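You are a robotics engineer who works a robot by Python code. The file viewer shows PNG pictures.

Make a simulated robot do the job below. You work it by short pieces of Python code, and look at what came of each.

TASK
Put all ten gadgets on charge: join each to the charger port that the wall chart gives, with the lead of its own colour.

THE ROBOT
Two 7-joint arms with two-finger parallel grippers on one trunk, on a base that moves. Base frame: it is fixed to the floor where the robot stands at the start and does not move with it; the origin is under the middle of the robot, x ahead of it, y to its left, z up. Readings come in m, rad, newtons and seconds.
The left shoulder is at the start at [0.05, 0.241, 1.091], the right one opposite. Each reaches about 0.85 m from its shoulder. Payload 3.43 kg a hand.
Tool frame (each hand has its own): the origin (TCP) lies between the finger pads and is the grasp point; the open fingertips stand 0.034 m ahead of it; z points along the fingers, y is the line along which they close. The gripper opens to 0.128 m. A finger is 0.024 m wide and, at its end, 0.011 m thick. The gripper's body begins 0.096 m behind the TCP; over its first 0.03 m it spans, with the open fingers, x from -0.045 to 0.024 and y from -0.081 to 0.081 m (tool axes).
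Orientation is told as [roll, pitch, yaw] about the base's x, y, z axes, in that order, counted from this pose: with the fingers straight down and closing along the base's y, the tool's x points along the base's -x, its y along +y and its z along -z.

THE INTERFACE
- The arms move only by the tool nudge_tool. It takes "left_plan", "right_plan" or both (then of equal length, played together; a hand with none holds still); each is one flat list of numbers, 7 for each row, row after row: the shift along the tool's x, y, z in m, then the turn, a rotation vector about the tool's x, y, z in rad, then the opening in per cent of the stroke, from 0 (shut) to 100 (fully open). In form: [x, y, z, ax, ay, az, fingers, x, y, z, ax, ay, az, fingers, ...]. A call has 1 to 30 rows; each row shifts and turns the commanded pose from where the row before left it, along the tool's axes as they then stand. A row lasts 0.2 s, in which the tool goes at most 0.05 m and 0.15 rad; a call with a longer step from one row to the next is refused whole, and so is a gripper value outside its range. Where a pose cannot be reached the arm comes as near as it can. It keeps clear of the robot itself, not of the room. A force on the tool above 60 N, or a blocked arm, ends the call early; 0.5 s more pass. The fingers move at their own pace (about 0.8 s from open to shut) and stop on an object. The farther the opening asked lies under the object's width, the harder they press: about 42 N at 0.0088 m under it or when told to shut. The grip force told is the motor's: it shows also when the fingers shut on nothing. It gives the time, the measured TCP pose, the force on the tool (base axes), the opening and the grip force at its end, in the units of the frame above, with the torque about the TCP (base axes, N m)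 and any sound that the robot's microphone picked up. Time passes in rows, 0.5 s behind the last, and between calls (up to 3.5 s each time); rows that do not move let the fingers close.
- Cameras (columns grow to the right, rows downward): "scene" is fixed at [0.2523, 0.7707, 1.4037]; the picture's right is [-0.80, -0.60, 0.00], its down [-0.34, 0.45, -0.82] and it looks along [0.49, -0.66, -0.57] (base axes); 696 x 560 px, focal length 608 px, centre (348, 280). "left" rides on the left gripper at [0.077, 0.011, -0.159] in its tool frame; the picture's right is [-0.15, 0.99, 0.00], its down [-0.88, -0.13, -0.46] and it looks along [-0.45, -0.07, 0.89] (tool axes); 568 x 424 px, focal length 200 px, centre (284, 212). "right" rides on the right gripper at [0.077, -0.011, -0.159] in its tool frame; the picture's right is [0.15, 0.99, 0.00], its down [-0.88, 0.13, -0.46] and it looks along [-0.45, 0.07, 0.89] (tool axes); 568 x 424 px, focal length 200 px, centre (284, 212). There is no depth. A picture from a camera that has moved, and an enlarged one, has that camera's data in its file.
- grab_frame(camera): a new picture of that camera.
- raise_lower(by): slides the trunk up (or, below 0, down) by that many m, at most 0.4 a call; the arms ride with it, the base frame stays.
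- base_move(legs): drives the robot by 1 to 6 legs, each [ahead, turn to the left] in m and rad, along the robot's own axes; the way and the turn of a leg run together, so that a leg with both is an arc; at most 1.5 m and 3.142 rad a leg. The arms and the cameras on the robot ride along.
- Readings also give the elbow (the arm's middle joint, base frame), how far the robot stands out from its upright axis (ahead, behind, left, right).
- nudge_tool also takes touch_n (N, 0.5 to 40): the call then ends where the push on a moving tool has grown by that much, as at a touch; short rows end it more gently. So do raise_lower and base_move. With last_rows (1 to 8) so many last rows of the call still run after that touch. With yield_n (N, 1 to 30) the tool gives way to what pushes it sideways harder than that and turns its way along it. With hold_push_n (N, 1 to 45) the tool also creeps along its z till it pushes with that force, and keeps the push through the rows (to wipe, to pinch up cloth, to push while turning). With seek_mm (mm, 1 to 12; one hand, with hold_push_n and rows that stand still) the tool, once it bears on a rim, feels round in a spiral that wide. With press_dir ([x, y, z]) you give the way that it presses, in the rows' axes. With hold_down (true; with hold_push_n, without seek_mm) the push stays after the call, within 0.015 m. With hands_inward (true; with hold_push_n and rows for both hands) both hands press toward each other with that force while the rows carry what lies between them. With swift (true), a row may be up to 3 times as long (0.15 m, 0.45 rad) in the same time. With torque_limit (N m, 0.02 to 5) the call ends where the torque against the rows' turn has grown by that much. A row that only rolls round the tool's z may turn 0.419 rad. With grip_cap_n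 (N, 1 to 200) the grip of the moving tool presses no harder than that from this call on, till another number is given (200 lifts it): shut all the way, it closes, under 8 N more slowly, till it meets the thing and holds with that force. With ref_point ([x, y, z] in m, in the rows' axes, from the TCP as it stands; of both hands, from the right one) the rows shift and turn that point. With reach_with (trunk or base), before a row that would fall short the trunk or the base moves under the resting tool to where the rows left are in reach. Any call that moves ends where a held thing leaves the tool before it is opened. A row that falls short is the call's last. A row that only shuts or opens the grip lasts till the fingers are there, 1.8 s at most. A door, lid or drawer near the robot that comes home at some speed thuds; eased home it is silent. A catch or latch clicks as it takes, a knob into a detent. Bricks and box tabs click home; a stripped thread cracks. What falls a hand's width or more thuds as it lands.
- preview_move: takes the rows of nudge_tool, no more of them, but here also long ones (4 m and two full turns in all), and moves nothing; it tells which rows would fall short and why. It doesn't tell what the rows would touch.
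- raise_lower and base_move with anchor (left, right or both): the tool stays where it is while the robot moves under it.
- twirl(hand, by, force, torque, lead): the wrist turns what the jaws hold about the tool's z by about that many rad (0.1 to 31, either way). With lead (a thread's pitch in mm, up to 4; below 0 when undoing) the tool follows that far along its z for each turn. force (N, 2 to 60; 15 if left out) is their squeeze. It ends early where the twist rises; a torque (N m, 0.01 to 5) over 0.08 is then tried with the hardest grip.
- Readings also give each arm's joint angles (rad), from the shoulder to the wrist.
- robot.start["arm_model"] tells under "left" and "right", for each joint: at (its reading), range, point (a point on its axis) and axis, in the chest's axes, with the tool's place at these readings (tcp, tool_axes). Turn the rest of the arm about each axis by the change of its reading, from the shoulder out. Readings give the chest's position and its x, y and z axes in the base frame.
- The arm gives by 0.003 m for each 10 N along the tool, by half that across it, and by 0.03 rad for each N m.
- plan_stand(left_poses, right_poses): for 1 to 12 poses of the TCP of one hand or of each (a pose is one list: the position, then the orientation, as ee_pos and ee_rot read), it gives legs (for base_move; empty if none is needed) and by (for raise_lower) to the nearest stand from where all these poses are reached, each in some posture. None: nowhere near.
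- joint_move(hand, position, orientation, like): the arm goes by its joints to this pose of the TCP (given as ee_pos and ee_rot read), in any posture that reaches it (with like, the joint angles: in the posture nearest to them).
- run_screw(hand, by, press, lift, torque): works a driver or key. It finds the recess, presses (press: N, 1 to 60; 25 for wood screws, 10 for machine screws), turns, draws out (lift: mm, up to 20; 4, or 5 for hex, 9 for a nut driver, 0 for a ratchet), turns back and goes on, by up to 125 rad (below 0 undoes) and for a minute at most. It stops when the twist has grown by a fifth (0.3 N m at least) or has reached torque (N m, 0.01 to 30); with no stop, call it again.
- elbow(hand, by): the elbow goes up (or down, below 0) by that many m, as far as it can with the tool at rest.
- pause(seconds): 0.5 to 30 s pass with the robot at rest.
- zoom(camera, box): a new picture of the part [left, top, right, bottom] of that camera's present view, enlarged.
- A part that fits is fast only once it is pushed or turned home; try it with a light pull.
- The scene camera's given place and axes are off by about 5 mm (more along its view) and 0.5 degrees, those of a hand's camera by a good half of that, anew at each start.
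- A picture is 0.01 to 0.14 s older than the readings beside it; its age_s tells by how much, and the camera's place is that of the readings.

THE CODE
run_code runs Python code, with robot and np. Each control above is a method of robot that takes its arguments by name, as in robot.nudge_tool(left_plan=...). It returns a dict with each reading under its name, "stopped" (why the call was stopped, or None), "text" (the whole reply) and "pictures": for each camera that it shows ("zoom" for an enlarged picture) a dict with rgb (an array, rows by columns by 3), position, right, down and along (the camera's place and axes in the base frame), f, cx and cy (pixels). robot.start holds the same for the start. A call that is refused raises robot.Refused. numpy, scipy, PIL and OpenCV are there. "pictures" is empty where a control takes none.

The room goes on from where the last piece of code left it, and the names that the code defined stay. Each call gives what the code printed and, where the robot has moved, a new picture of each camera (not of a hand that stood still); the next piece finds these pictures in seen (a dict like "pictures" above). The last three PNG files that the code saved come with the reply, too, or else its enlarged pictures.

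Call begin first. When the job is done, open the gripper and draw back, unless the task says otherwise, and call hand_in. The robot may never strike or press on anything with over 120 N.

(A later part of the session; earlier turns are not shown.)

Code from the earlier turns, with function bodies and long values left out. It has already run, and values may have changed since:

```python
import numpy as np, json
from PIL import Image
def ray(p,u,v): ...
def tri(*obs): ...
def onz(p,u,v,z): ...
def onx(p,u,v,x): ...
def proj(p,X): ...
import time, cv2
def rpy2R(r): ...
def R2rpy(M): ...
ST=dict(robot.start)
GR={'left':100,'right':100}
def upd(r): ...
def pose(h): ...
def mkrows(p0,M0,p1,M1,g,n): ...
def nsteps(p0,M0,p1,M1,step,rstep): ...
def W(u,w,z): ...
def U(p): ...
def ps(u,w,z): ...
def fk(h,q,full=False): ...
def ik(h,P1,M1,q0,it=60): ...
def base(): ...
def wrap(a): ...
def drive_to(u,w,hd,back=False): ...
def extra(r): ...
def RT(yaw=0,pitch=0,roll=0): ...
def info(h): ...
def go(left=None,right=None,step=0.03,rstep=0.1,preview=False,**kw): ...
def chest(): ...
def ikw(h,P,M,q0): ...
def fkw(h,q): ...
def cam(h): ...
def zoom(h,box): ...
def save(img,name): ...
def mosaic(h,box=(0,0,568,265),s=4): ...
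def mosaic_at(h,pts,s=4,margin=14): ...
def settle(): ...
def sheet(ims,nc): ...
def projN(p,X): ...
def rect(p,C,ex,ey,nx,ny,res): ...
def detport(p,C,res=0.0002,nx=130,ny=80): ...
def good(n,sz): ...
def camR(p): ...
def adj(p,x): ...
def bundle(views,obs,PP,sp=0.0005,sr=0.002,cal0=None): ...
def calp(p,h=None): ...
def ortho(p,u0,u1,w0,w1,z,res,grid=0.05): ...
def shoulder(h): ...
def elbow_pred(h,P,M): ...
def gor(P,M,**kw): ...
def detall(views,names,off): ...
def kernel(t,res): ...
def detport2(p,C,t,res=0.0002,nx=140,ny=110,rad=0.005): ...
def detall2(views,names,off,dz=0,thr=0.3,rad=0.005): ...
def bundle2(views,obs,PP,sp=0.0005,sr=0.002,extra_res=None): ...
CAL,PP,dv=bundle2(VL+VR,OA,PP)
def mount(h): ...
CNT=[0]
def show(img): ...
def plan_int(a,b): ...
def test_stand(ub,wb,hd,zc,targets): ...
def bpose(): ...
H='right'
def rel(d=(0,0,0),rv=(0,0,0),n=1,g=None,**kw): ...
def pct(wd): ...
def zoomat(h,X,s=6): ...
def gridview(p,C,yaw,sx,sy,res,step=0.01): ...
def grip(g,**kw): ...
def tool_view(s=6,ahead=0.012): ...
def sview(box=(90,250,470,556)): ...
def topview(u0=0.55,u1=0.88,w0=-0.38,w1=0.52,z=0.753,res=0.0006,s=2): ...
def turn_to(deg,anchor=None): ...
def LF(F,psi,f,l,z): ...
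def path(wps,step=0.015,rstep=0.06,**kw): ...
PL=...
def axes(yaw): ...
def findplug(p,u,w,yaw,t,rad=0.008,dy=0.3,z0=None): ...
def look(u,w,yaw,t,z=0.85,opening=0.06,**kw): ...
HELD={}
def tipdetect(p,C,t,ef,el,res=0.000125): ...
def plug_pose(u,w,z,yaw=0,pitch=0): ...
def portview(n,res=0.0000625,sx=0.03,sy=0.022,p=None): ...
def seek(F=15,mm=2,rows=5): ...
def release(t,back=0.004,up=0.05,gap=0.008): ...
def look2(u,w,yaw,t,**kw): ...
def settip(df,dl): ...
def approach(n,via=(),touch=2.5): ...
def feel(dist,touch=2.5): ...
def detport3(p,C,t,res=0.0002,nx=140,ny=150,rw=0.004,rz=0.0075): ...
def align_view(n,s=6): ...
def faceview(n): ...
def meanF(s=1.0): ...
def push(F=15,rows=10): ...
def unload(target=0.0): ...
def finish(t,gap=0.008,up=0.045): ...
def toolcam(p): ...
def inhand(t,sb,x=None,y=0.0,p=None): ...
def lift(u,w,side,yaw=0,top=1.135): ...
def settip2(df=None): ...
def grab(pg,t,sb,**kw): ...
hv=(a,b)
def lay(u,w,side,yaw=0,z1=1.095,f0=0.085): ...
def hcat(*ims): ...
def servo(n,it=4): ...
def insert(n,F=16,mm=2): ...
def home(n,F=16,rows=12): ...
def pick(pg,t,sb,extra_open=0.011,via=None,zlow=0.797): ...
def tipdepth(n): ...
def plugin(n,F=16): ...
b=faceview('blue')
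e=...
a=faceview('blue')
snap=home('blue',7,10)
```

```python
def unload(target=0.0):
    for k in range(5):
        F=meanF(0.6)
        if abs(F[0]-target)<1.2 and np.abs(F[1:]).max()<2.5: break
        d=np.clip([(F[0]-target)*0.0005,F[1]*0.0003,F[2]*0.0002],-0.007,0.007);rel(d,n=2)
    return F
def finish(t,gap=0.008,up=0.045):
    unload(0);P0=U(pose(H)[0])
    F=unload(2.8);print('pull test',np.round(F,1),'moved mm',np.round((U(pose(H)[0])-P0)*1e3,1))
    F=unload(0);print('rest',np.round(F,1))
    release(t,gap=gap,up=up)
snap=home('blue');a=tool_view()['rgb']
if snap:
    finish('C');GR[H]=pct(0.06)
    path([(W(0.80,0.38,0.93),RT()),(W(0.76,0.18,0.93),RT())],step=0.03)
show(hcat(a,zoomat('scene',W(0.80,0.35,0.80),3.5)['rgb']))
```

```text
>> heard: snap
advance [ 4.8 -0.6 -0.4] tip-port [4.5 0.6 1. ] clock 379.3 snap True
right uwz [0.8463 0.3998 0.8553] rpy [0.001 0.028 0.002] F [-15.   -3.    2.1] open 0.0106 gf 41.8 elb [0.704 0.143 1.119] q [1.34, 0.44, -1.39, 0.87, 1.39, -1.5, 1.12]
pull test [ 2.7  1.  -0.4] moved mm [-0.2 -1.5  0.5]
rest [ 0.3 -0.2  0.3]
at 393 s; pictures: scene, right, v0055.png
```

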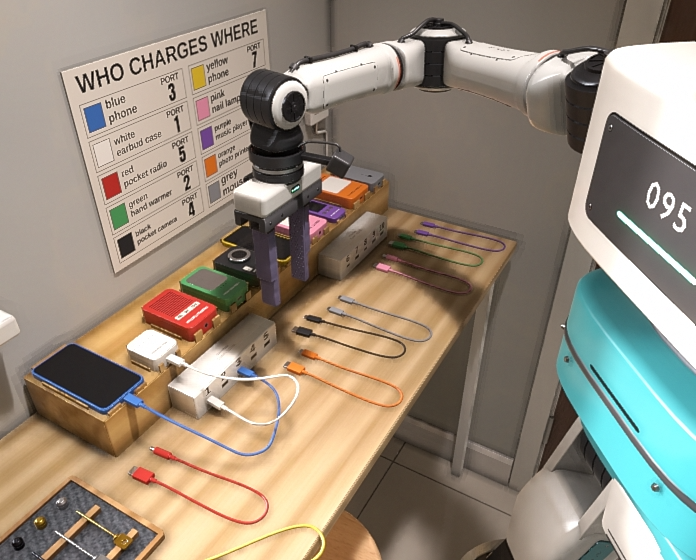

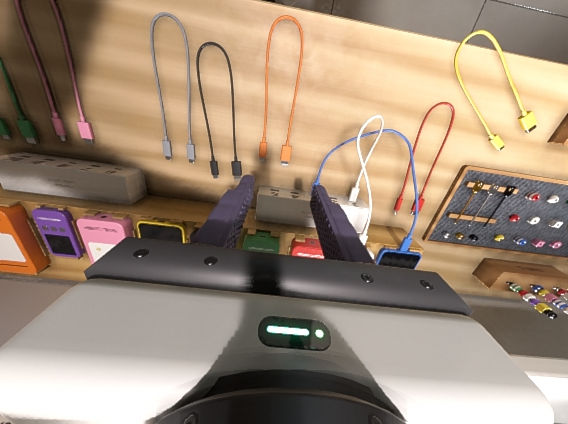

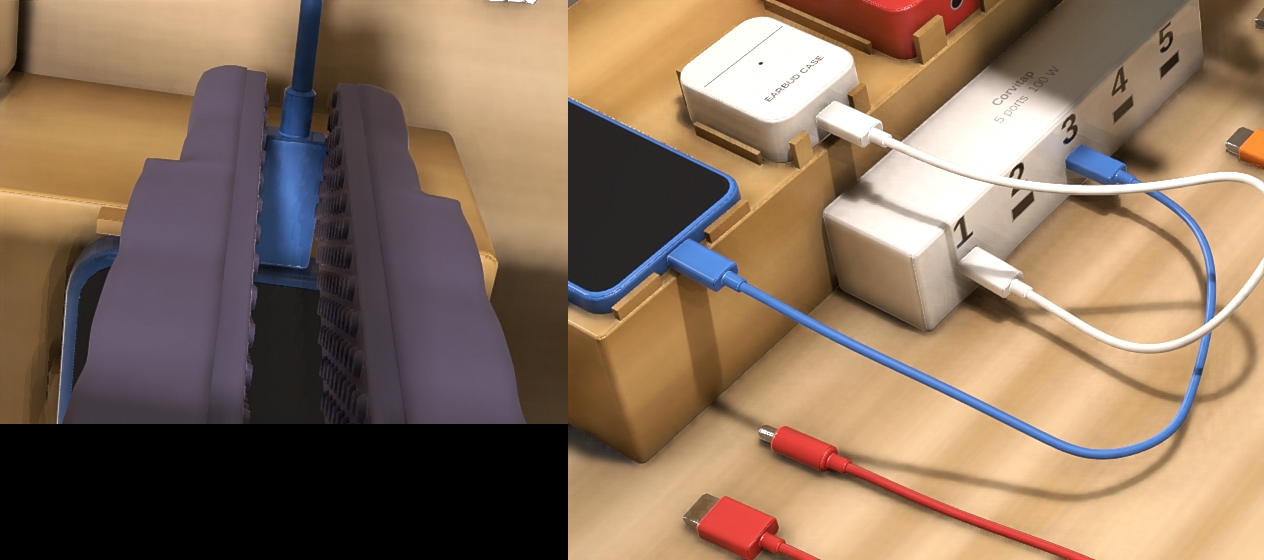

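```python
def inhand(t,sb,x=None,y=0.0,p=None):
    d=PL[t];p=p or tool_view();q=toolcam(p);zt=0.0343-d['h']/2-d['th']/2
    C=np.array([-(0.012+sb+d['tl']) if x is None else x,y,zt]);res=0.0000625;n=480
    im=rect(q,C,np.array([0,-1.,0]),np.array([1.,0,0]),n,n,res).copy()
    return im,C,res
ZB=0.0004
turn_to(25,'right')
pg,im=look2(0.751,0.184,0,'A')
g=grab(pg,'A',0.004);show(hcat(im,g))
```

```text
base [ 0.2245  0.1983 25.071 ]
plug [0.7515 0.1845 0.    ]
touch z 0.784 True
right uwz [0.748  0.1848 0.7841] rpy [ 0.005 -0.004  0.002] F [-0.7 -0.5 -0.2] open 0.0147 gf 41.8 elb [ 0.648 -0.094  1.079] q [1.13, 0.78, -1.47, 1.62, 1.24, -1.38, 1.3]
tip_t [-0.0233  0.      0.0303]
at 405 s; pictures: scene, right, left
```

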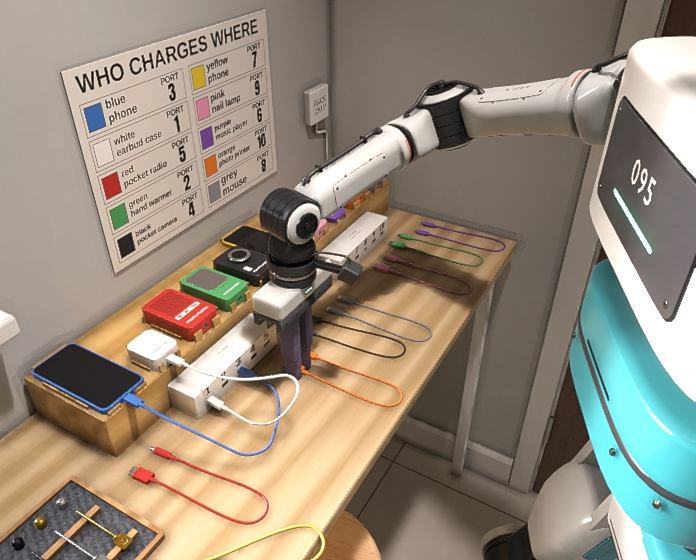

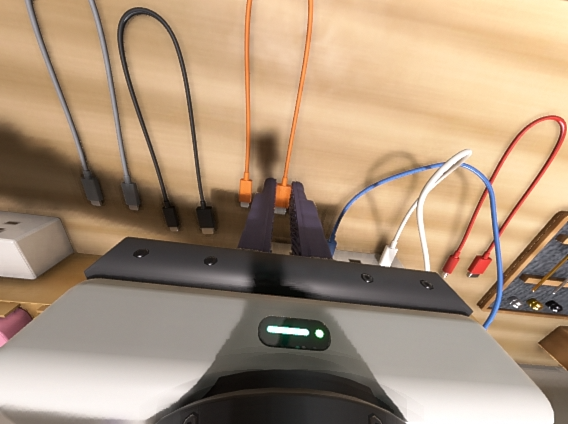

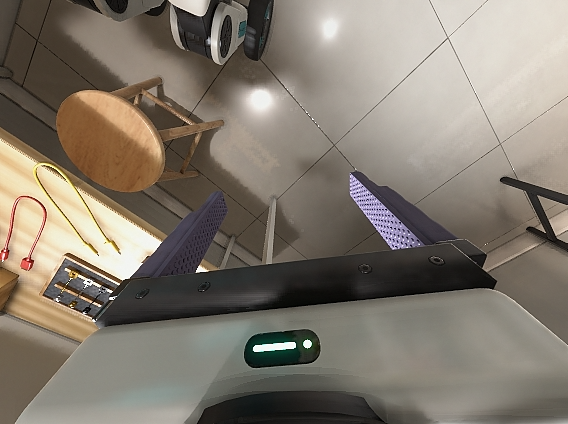

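```python
def show(img):
    CNT[0]+=1;Image.fromarray(np.asarray(img).astype(np.uint8)).save('v%04d.png'%CNT[0]);time.sleep(0.3)
def elbow_up(target_q3=-1.95):
    q=ST['right_joint angles'];by=float(np.clip((q[2]-target_q3)*0.17,-0.1,0.12))
    if abs(by)>0.015: r=upd(robot.elbow(hand=H,by=by));extra(r)
rel((0,0,0.03),n=3);elbow_up();info(H)
lift(0.748,0.1845,-1);info(H)
path([(W(0.83,-0.075,1.135),RT(0,-0.3))],step=0.012);upd(robot.pause(seconds=3));info(H)
def hangview(u,w):
    global hv
    a=zoomat(H,W(u,w,0.80),3);b=zoomat('scene',W(u,w,0.80),4);hv=(a,b);return hcat(a['rgb'],b['rgb'])
show(hangview(0.765,-0.075))
```

```text
right uwz [0.748  0.1834 0.8142] rpy [0.001 0.002 0.002] F [-0.4  0.1 -0.2] open 0.0147 gf 42.3 elb [ 0.672 -0.075  1.18 ] q [1.61, 0.73, -2.06, 1.66, 1.56, -1.11, 1.36]
right uwz [0.8261 0.1559 1.1358] rpy [ 0.004 -0.305  0.004] F [ 0.4  0.1 -0.5] open 0.0147 gf 41.8 elb [ 0.63  -0.113  1.306] q [2.18, 0.82, -1.85, 1.6, 1.7, -1.61, 1.17]
right uwz [ 0.8301 -0.0746  1.1343] rpy [-0.003 -0.302  0.001] F [ 0.6  0.  -0.3] open 0.0147 gf 41.6 elb [ 0.553 -0.249  1.229] q [2.33, 1.38, -1.86, 1.68, 1.56, -1.78, 0.7]
at 420 s; pictures: scene, right, v0057.png
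```

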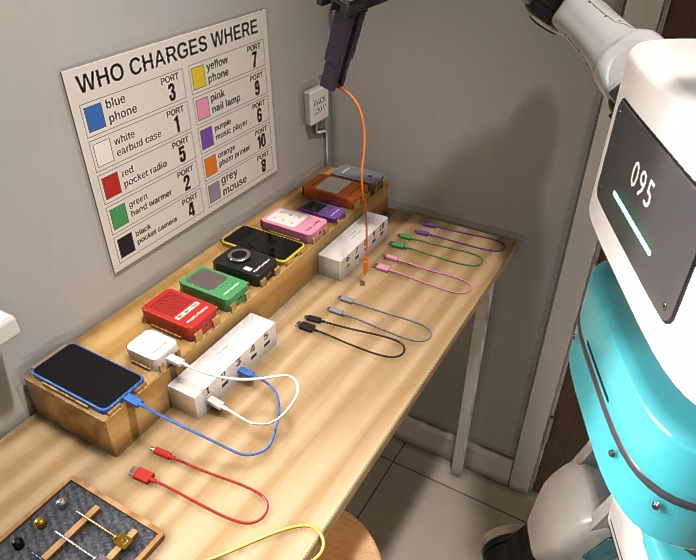

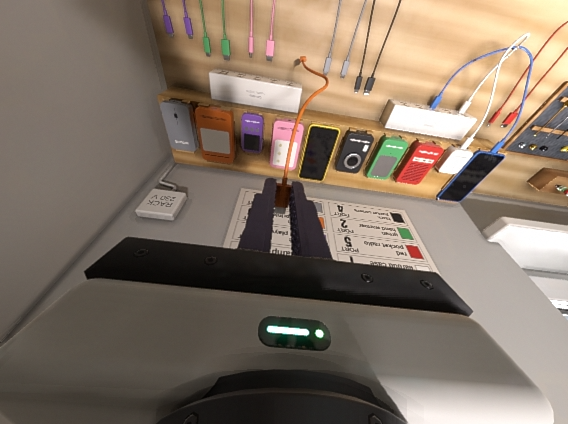

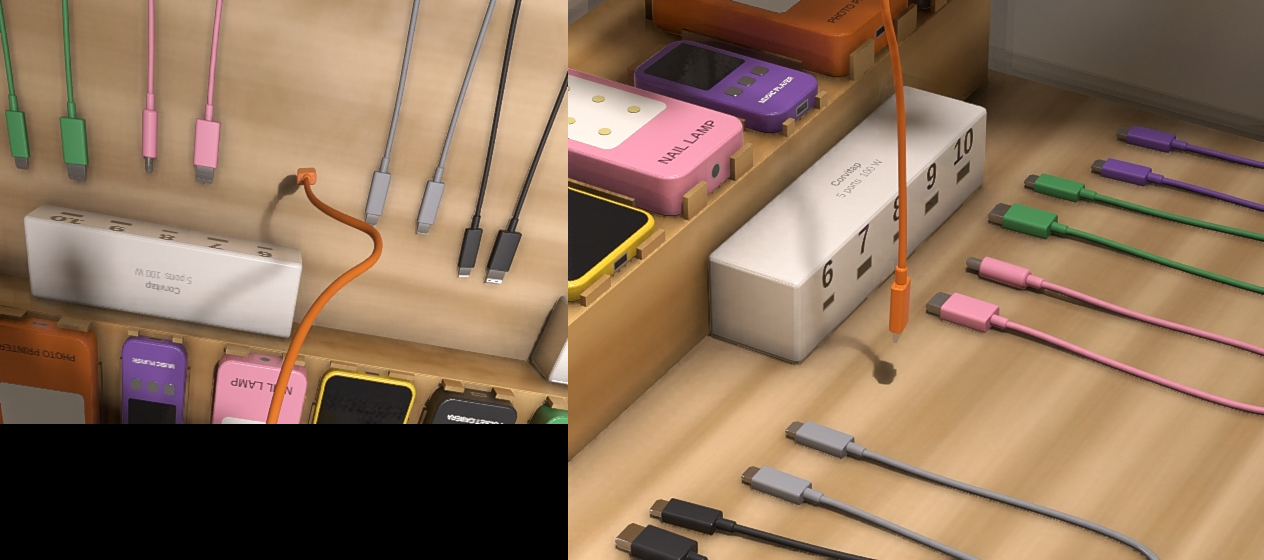

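```python
print(U(tri((hv[0],306,175),(hv[1],899-568,310))[0]))
def lay(u,w,side,yaw=0,z1=1.095,f0=0.085,pics=False,l0=0.038):
    F=(u,w);ims=[]
    wps=[(LF(F,yaw,f0,side*l0,z1),RT(yaw,-0.3)),(LF(F,yaw,0.02,side*(l0-0.003),1.055),RT(yaw,-0.2)),(LF(F,yaw,-0.03,side*0.02,1.0),RT(yaw,-0.1)),(LF(F,yaw,-0.03,side*0.012,0.94),RT(yaw)),(LF(F,yaw,-0.015,side*0.004,0.87),RT(yaw))]
    if not pics: return path(wps,step=0.015)
    for wp in wps:
        path([wp],step=0.012);ims.append(cv2.resize(zoomat('scene',LF(F,yaw,-0.03,side*0.02,0.78),3.5)['rgb'],(522,420),interpolation=cv2.INTER_AREA))
    return sheet(ims,3)
show(lay(0.755,-0.045,-1,pics=True));info(H)
```

```text
[ 0.765  -0.0604  0.7923]
right uwz [ 0.7407 -0.0494  0.8702] rpy [ 0.002 -0.003 -0.001] F [0.2 0.4 0. ] open 0.0147 gf 42.0 elb [ 0.54  -0.261  1.18 ] q [1.82, 1.49, -2.08, 1.93, 1.5, -1.33, 0.88]
at 430 s; pictures: scene, right, v0058.png
```

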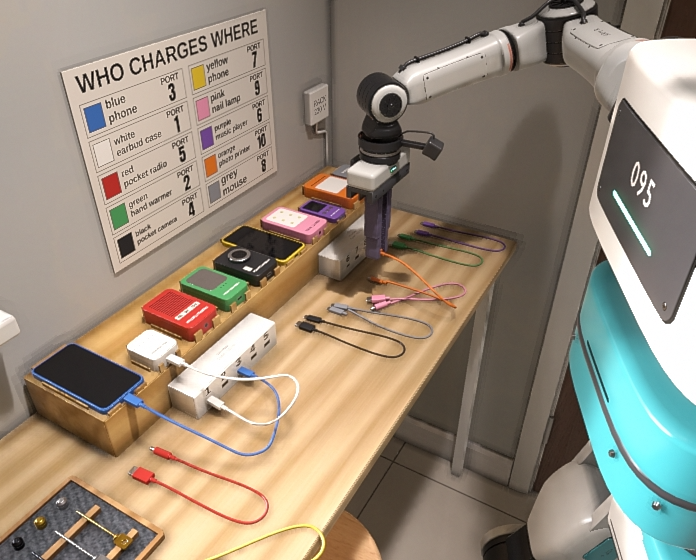

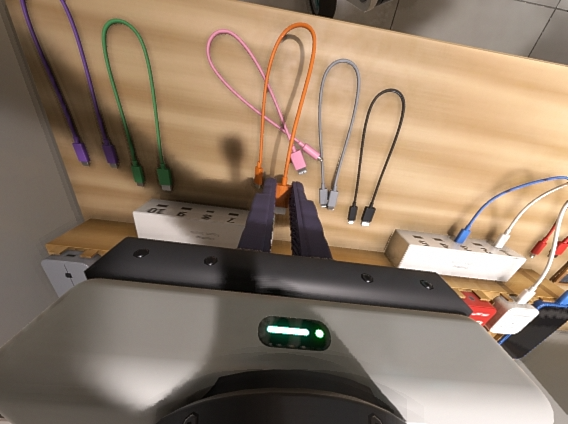

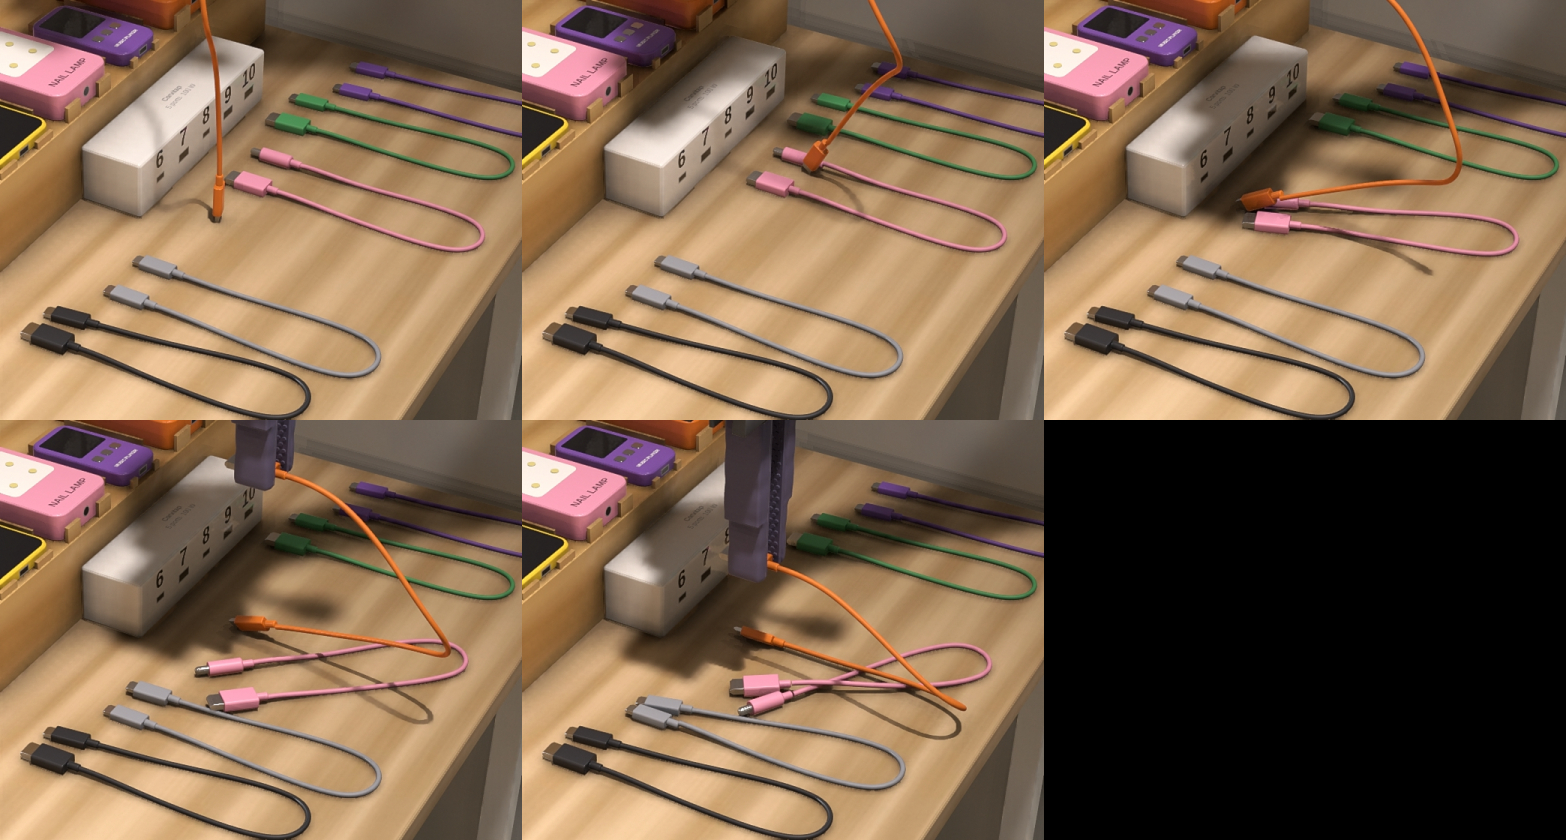

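```python
upd(robot.pause(seconds=2))
im,m=topview(0.56,0.84,-0.26,0.14,res=0.0004,s=4);show(im)
show(zoomat('scene',W(0.72,-0.04,0.76),4.5)['rgb'])
```

```text
at 436 s; pictures: scene, v0059.png, v0060.png
```

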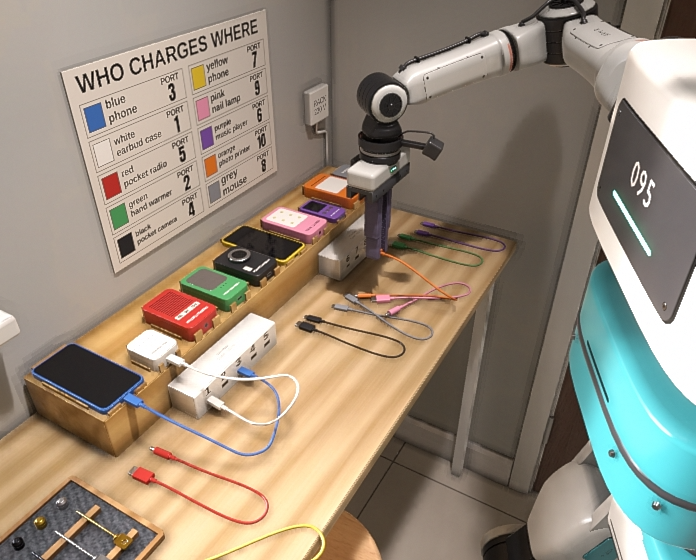

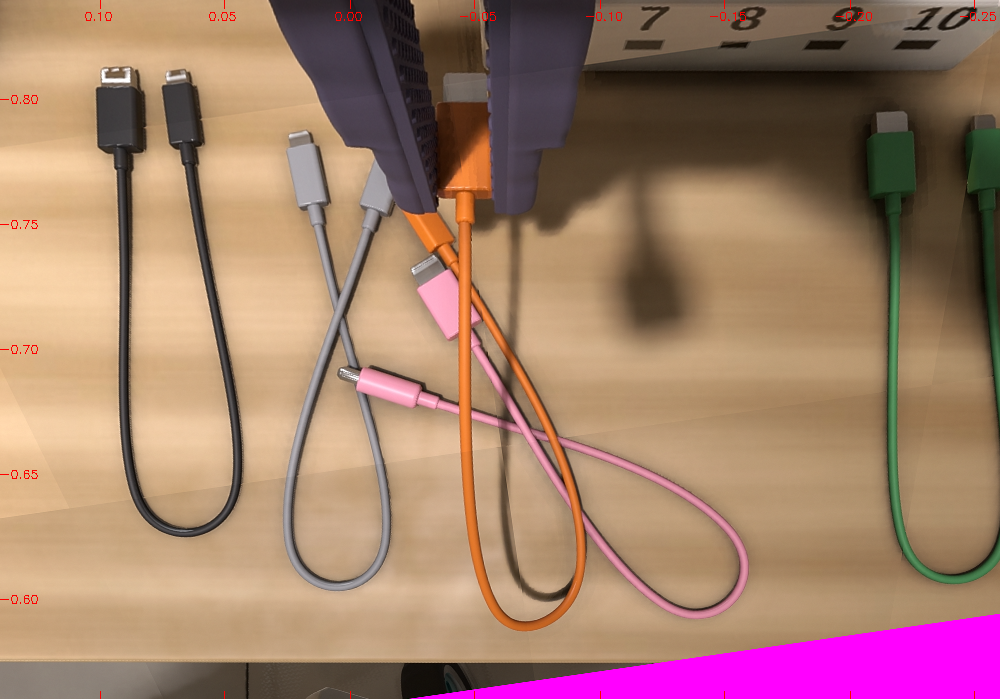

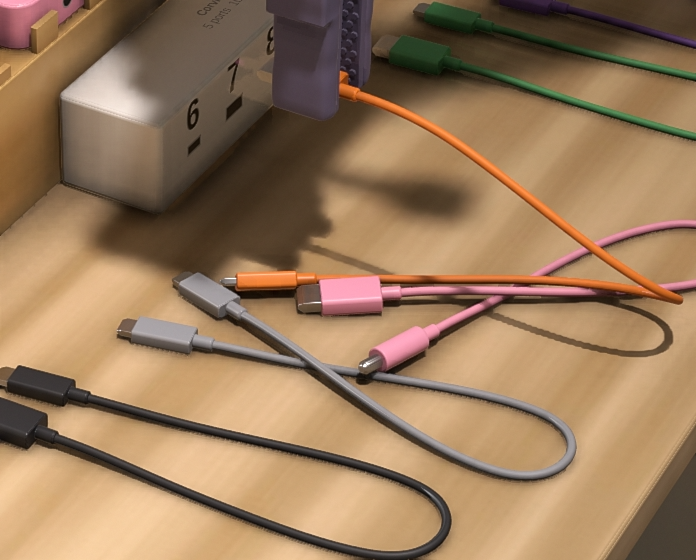

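```python
ims=[]
for k in range(3):
    upd(robot.pause(seconds=0.7));ims.append(zoomat('scene',W(0.73,-0.02,0.76),6)['rgb'])
show(hcat(*ims))
```

```text
at 439 s; pictures: scene
```

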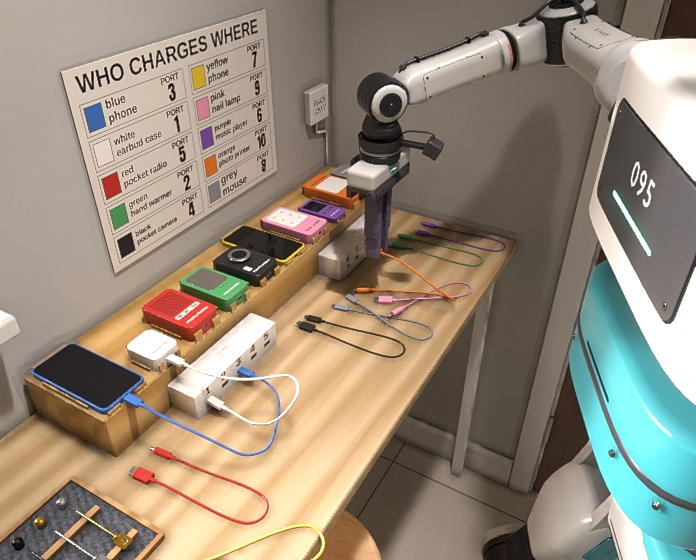

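```python
def show(img):
    img=np.asarray(img).astype(np.uint8);s=min(1,1900/img.shape[1],1900/img.shape[0])
    if s<1: img=cv2.resize(img,None,fx=s,fy=s,interpolation=cv2.INTER_AREA)
    CNT[0]+=1;Image.fromarray(img).save('v%04d.png'%CNT[0])
ims.append(zoomat('scene',W(0.73,-0.02,0.76),6)['rgb'])
show(sheet(ims,2))
```

```text
at 439 s; pictures: v0062.png
```

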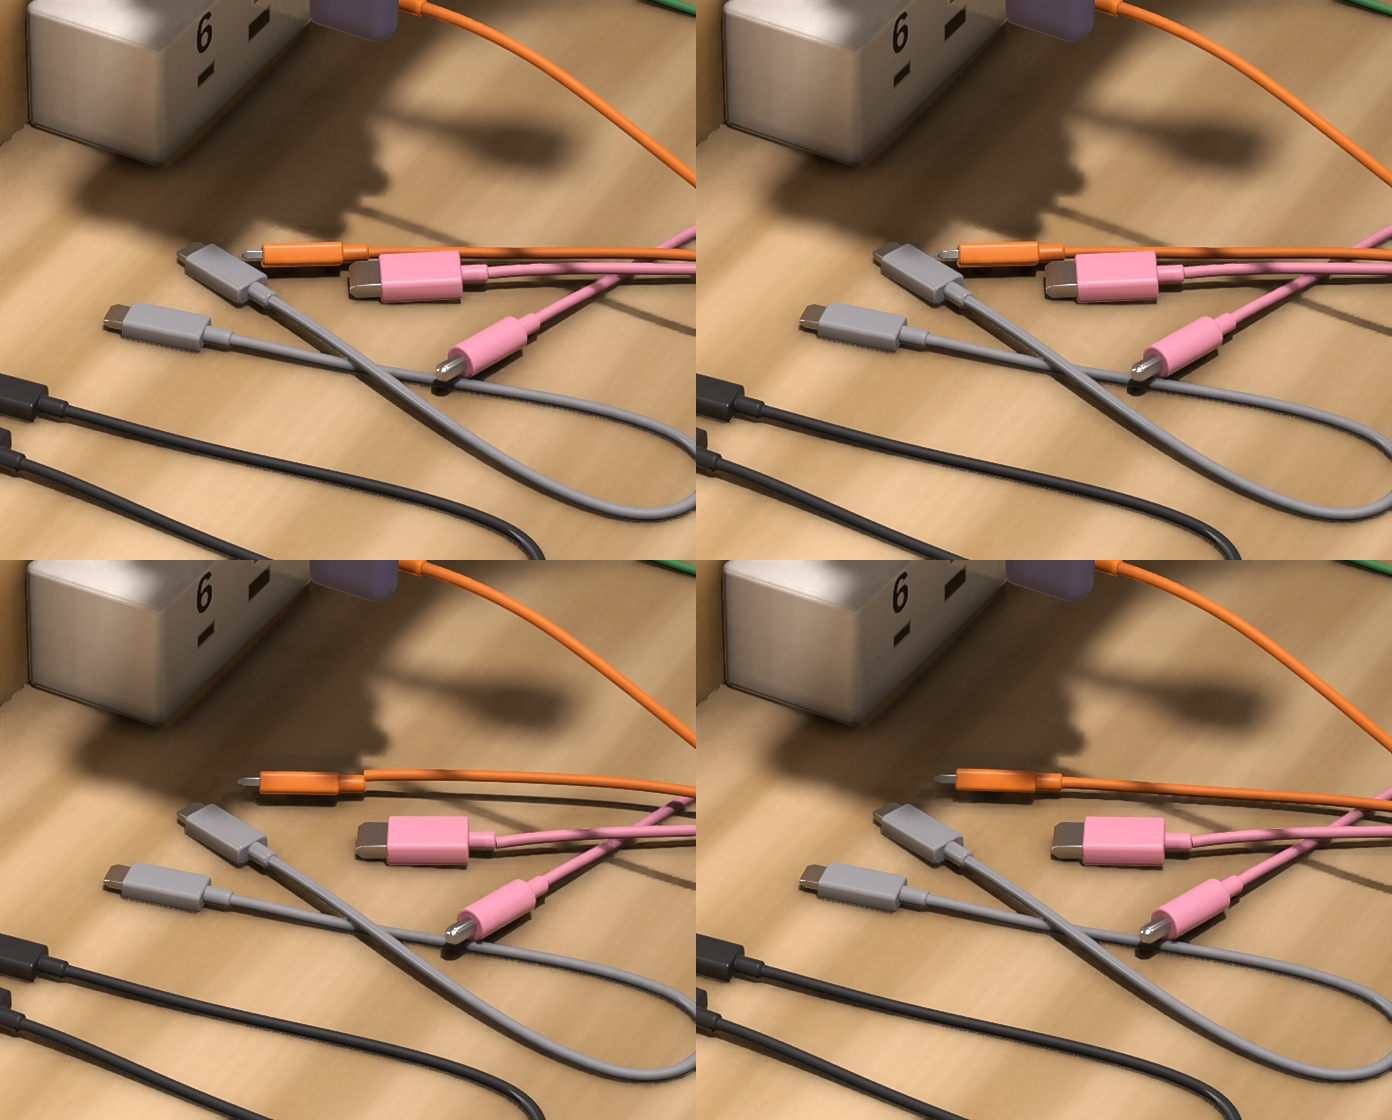

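```python
path([(W(0.745,-0.06,0.96),RT(0)),(W(0.775,-0.075,1.03),RT(0,-0.15)),(W(0.825,-0.075,1.09),RT(0,-0.3)),(W(0.835,-0.075,1.135),RT(0,-0.3))],step=0.018)
a=zoomat('scene',W(0.72,-0.05,0.78),4)['rgb']
path([(W(0.83,0.175,1.135),RT(0,-0.3))],step=0.012);upd(robot.pause(seconds=3));info(H)
show(hcat(a,hangview(0.765,0.185)))
```

```text
right uwz [0.8294 0.1757 1.1334] rpy [-0.002 -0.296  0.006] F [-0.  -0.2 -0.3] open 0.0147 gf 42.1 elb [ 0.641 -0.094  1.299] q [2.12, 0.75, -1.79, 1.54, 1.68, -1.64, 1.18]
at 451 s; pictures: scene, right, v0063.png
```

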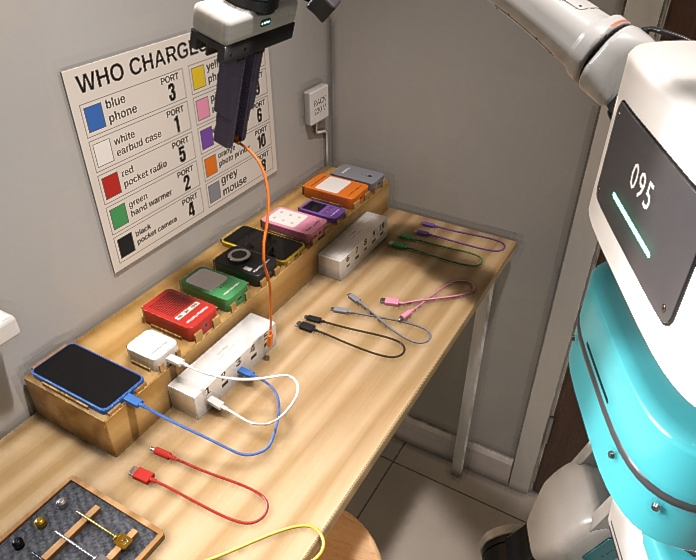

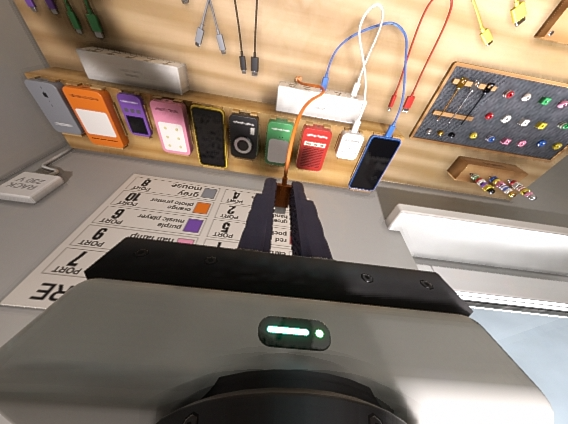

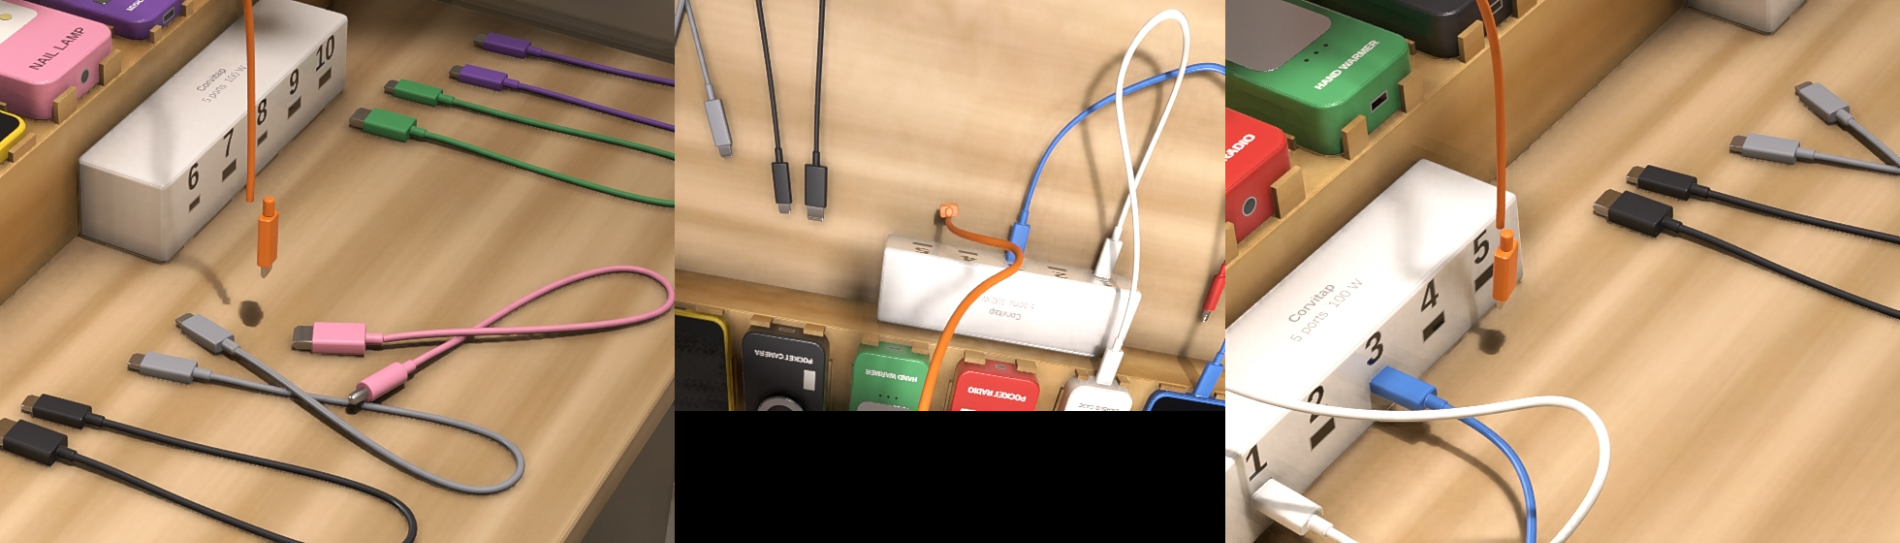

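```python
HUE={'orange':(8,18,170),'red':(172,5,140),'green':(55,80,90),'yellow':(22,32,150),'purple':(125,145,90),'pink':(160,176,60),'blue':(100,115,110)}
def lowpoint(col,X,half=55):
    p=calp(cam('scene'),'scene');c=proj(p,X).astype(int);x0,y0=max(0,c[0]-half),max(0,c[1]-half)
    hsv=cv2.cvtColor(p['rgb'][y0:c[1]+half,x0:c[0]+half],cv2.COLOR_RGB2HSV);a,b,s=HUE[col]
    m=(((hsv[...,0]>=a)&(hsv[...,0]<=b)) if a<b else ((hsv[...,0]>=a)|(hsv[...,0]<=b)))&(hsv[...,1]>s)&(hsv[...,2]>120)
    m=cv2.erode(m.astype(np.uint8),np.ones((3,3),np.uint8));ys,xs=np.nonzero(m)
    if len(ys)==0: return None
    k=ys>=ys.max()-6;return np.round([x0+xs[k].mean(),y0+ys[k].mean()],1)
path([(W(0.80,0.19,1.135),RT(0,-0.3))],step=0.005)
for k in range(12):
    upd(robot.pause(seconds=0.5+0.13*(k%3)));print(ST['clock'],lowpoint('orange',W(0.745,0.2,0.79)))
```

```text
456.8 [294.4 343.6]
457.6 [296.5 345. ]
458.5 [298.5 347. ]
459.1 [299.5 347.8]
459.7 [300.5 348. ]
460.5 [300.5 348.8]
461.0 [300.5 348. ]
461.6 [300.5 348.8]
462.4 [300.5 348. ]
462.9 [300.5 348.8]
463.5 [300.5 348.8]
464.3 [300.5 348.8]
at 464 s; pictures: scene, right
```

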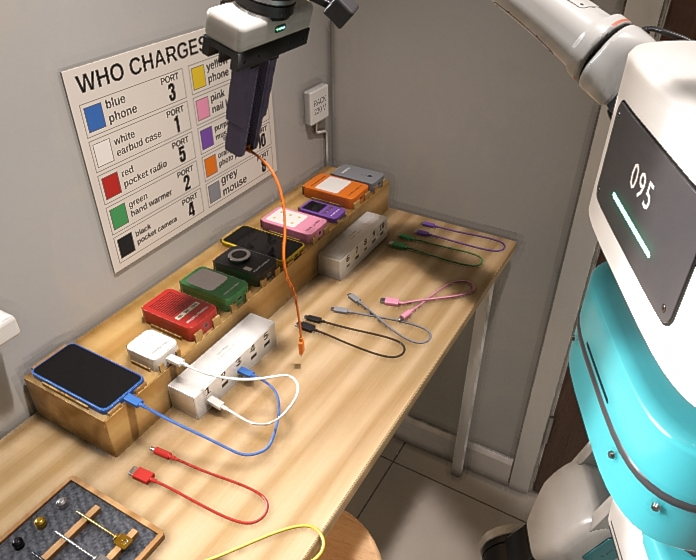

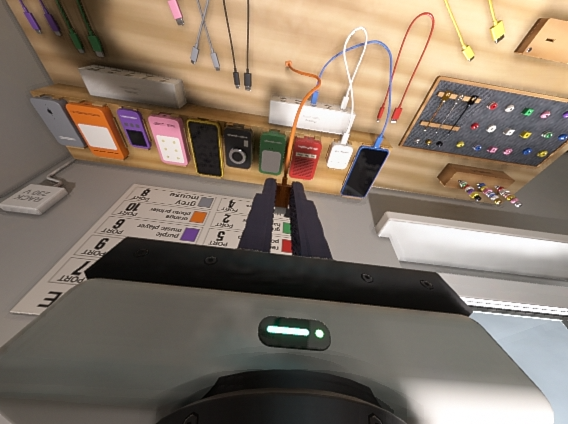

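```python
def two(C,s=3.5):
    m=calp(cam(H),H);C=np.array(C)
    o=ortho(m,U(C)[0]-0.13,U(C)[0]+0.11,U(C)[1]-0.14,U(C)[1]+0.14,0.754,0.0007)
    return np.vstack([cv2.resize(zoomat('scene',C,s)['rgb'],(o.shape[1],int(o.shape[1]*560/696)),interpolation=cv2.INTER_AREA),o])
ims=[]
path([(W(0.81,0.21,1.135),RT(0,-0.3))],step=0.005);upd(robot.pause(seconds=4))
for z in (1.10,1.085,1.07,1.055):
    path([(W(0.81,0.21,z),RT(0,-0.3))],step=0.004);upd(robot.pause(seconds=2));ims.append(two(W(0.72,0.19,0.79)))
show(hcat(*ims))
```

```text
at 484 s; pictures: scene, right, v0064.png
```

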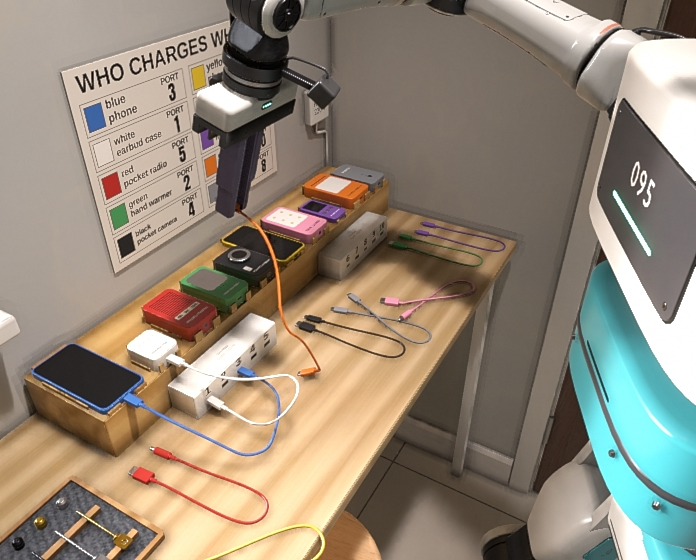

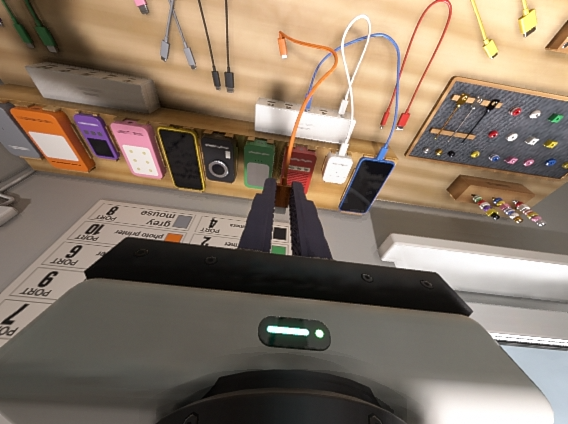

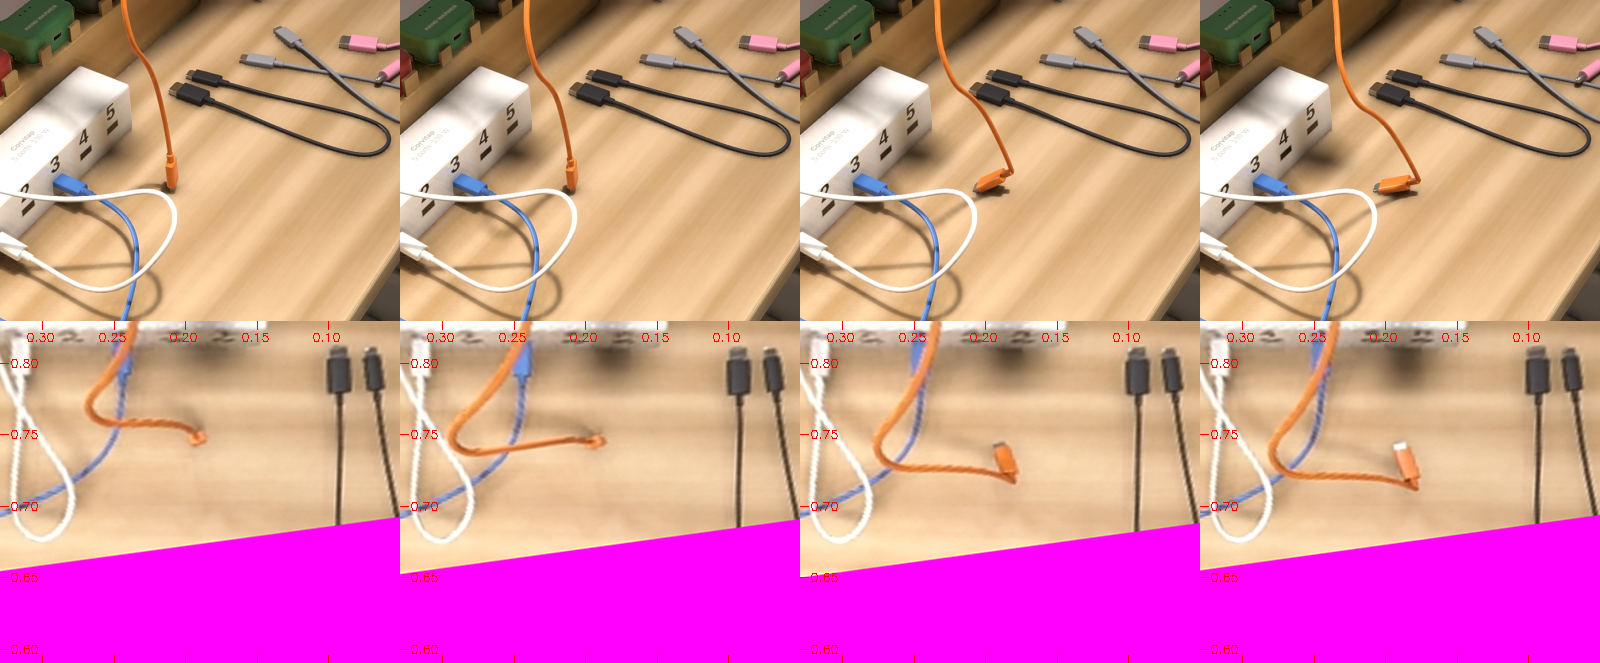

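```python
ims=[]
for u,w,z,pt in ((0.765,0.21,1.03,-0.2),(0.725,0.205,0.995,-0.1),(0.715,0.205,0.94,0),(0.725,0.21,0.87,0)):
    path([(W(u,w,z),RT(0,pt))],step=0.004,rstep=0.02);upd(robot.pause(seconds=1.5));ims.append(two(W(0.70,0.19,0.79)))
show(hcat(*ims))
```

```text
at 503 s; pictures: scene, right, v0065.png
```

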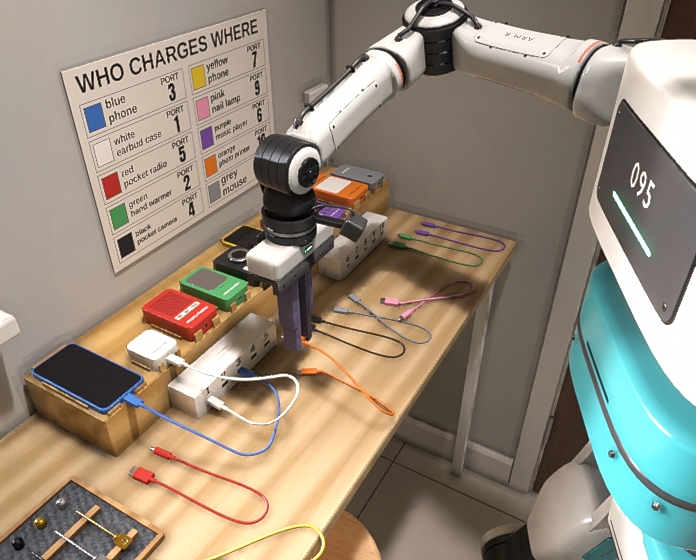

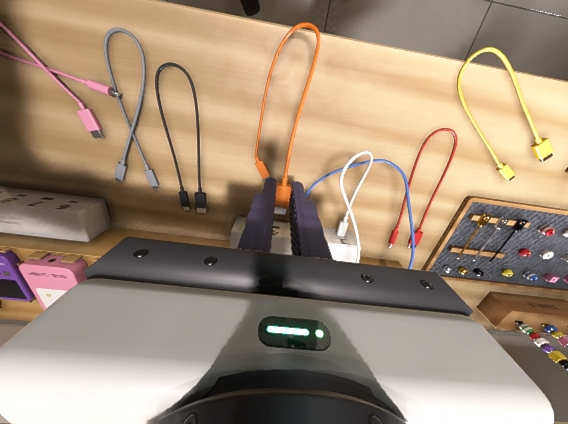

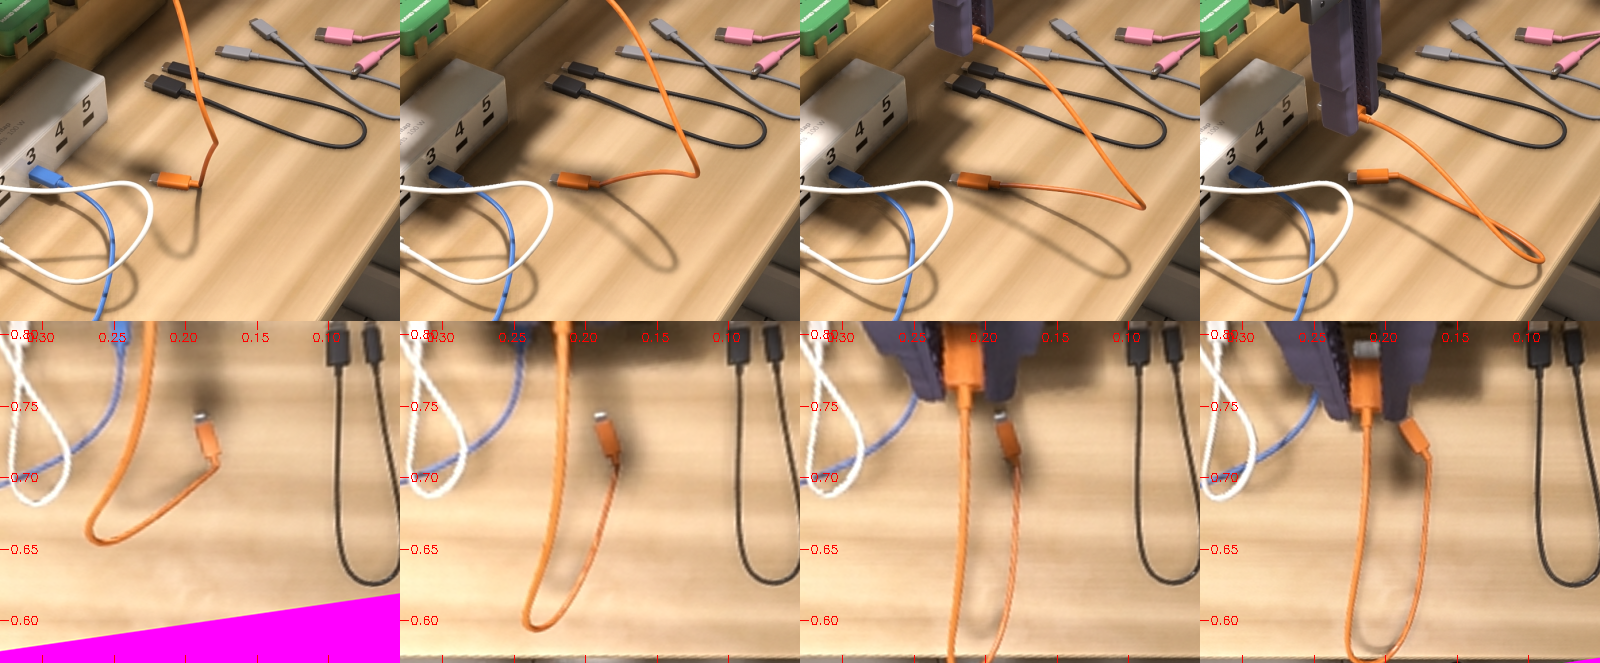

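```python
def putdown(u,w,yaw,t):
    path([(W(u,w,0.82),RT(yaw)),(W(u,w,0.79),RT(yaw))],step=0.005)
    rel((0,0,-0.007),n=7,touch_n=2.5);upd(robot.pause(seconds=1.5));info(H)
    grip(pct(PL[t]['w']+0.009));settle();rel((0,0,0.06),n=6)
putdown(0.733,0.222,-0.05,'A')
a=two(W(0.70,0.19,0.79))
GR[H]=pct(0.06);path([(W(0.74,0.15,0.90),RT()),(W(0.77,-0.1,0.90),RT())],step=0.03)
turn_to(33,'right');elbow_up(-2.1);info(H)
pg,im=look2(0.775,-0.216,0,'A');show(hcat(a,im));info(H)
```

```text
right uwz [0.7321 0.2239 0.7839] rpy [-0.003  0.004 -0.056] F [-0.1  0.4  0.2] open 0.0147 gf 41.9 elb [ 0.677 -0.041  1.153] q [1.5, 0.62, -1.98, 1.6, 1.5, -1.12, 1.49]
base [ 0.2224  0.1968 32.7487]
right uwz [ 0.7683 -0.1027  0.8998] rpy [-0.002 -0.004  0.005] F [0.  1.2 0.1] open 0.0596 gf 0.1 elb [ 0.521 -0.261  1.202] q [1.18, 1.81, -1.4, 1.87, 1.59, -1.35, 0.64]
plug [ 0.7742 -0.2155  0.06  ]
right uwz [ 0.7705 -0.2178  0.8512] rpy [-0.004 -0.004  0.005] F [-0.4  0.1 -1. ] open 0.0596 gf 0.0 elb [ 0.502 -0.27   1.214] q [1.12, 1.88, -1.57, 1.6, 1.7, -1.13, 0.26]
at 523 s; pictures: scene, right, left, v0066.png
```

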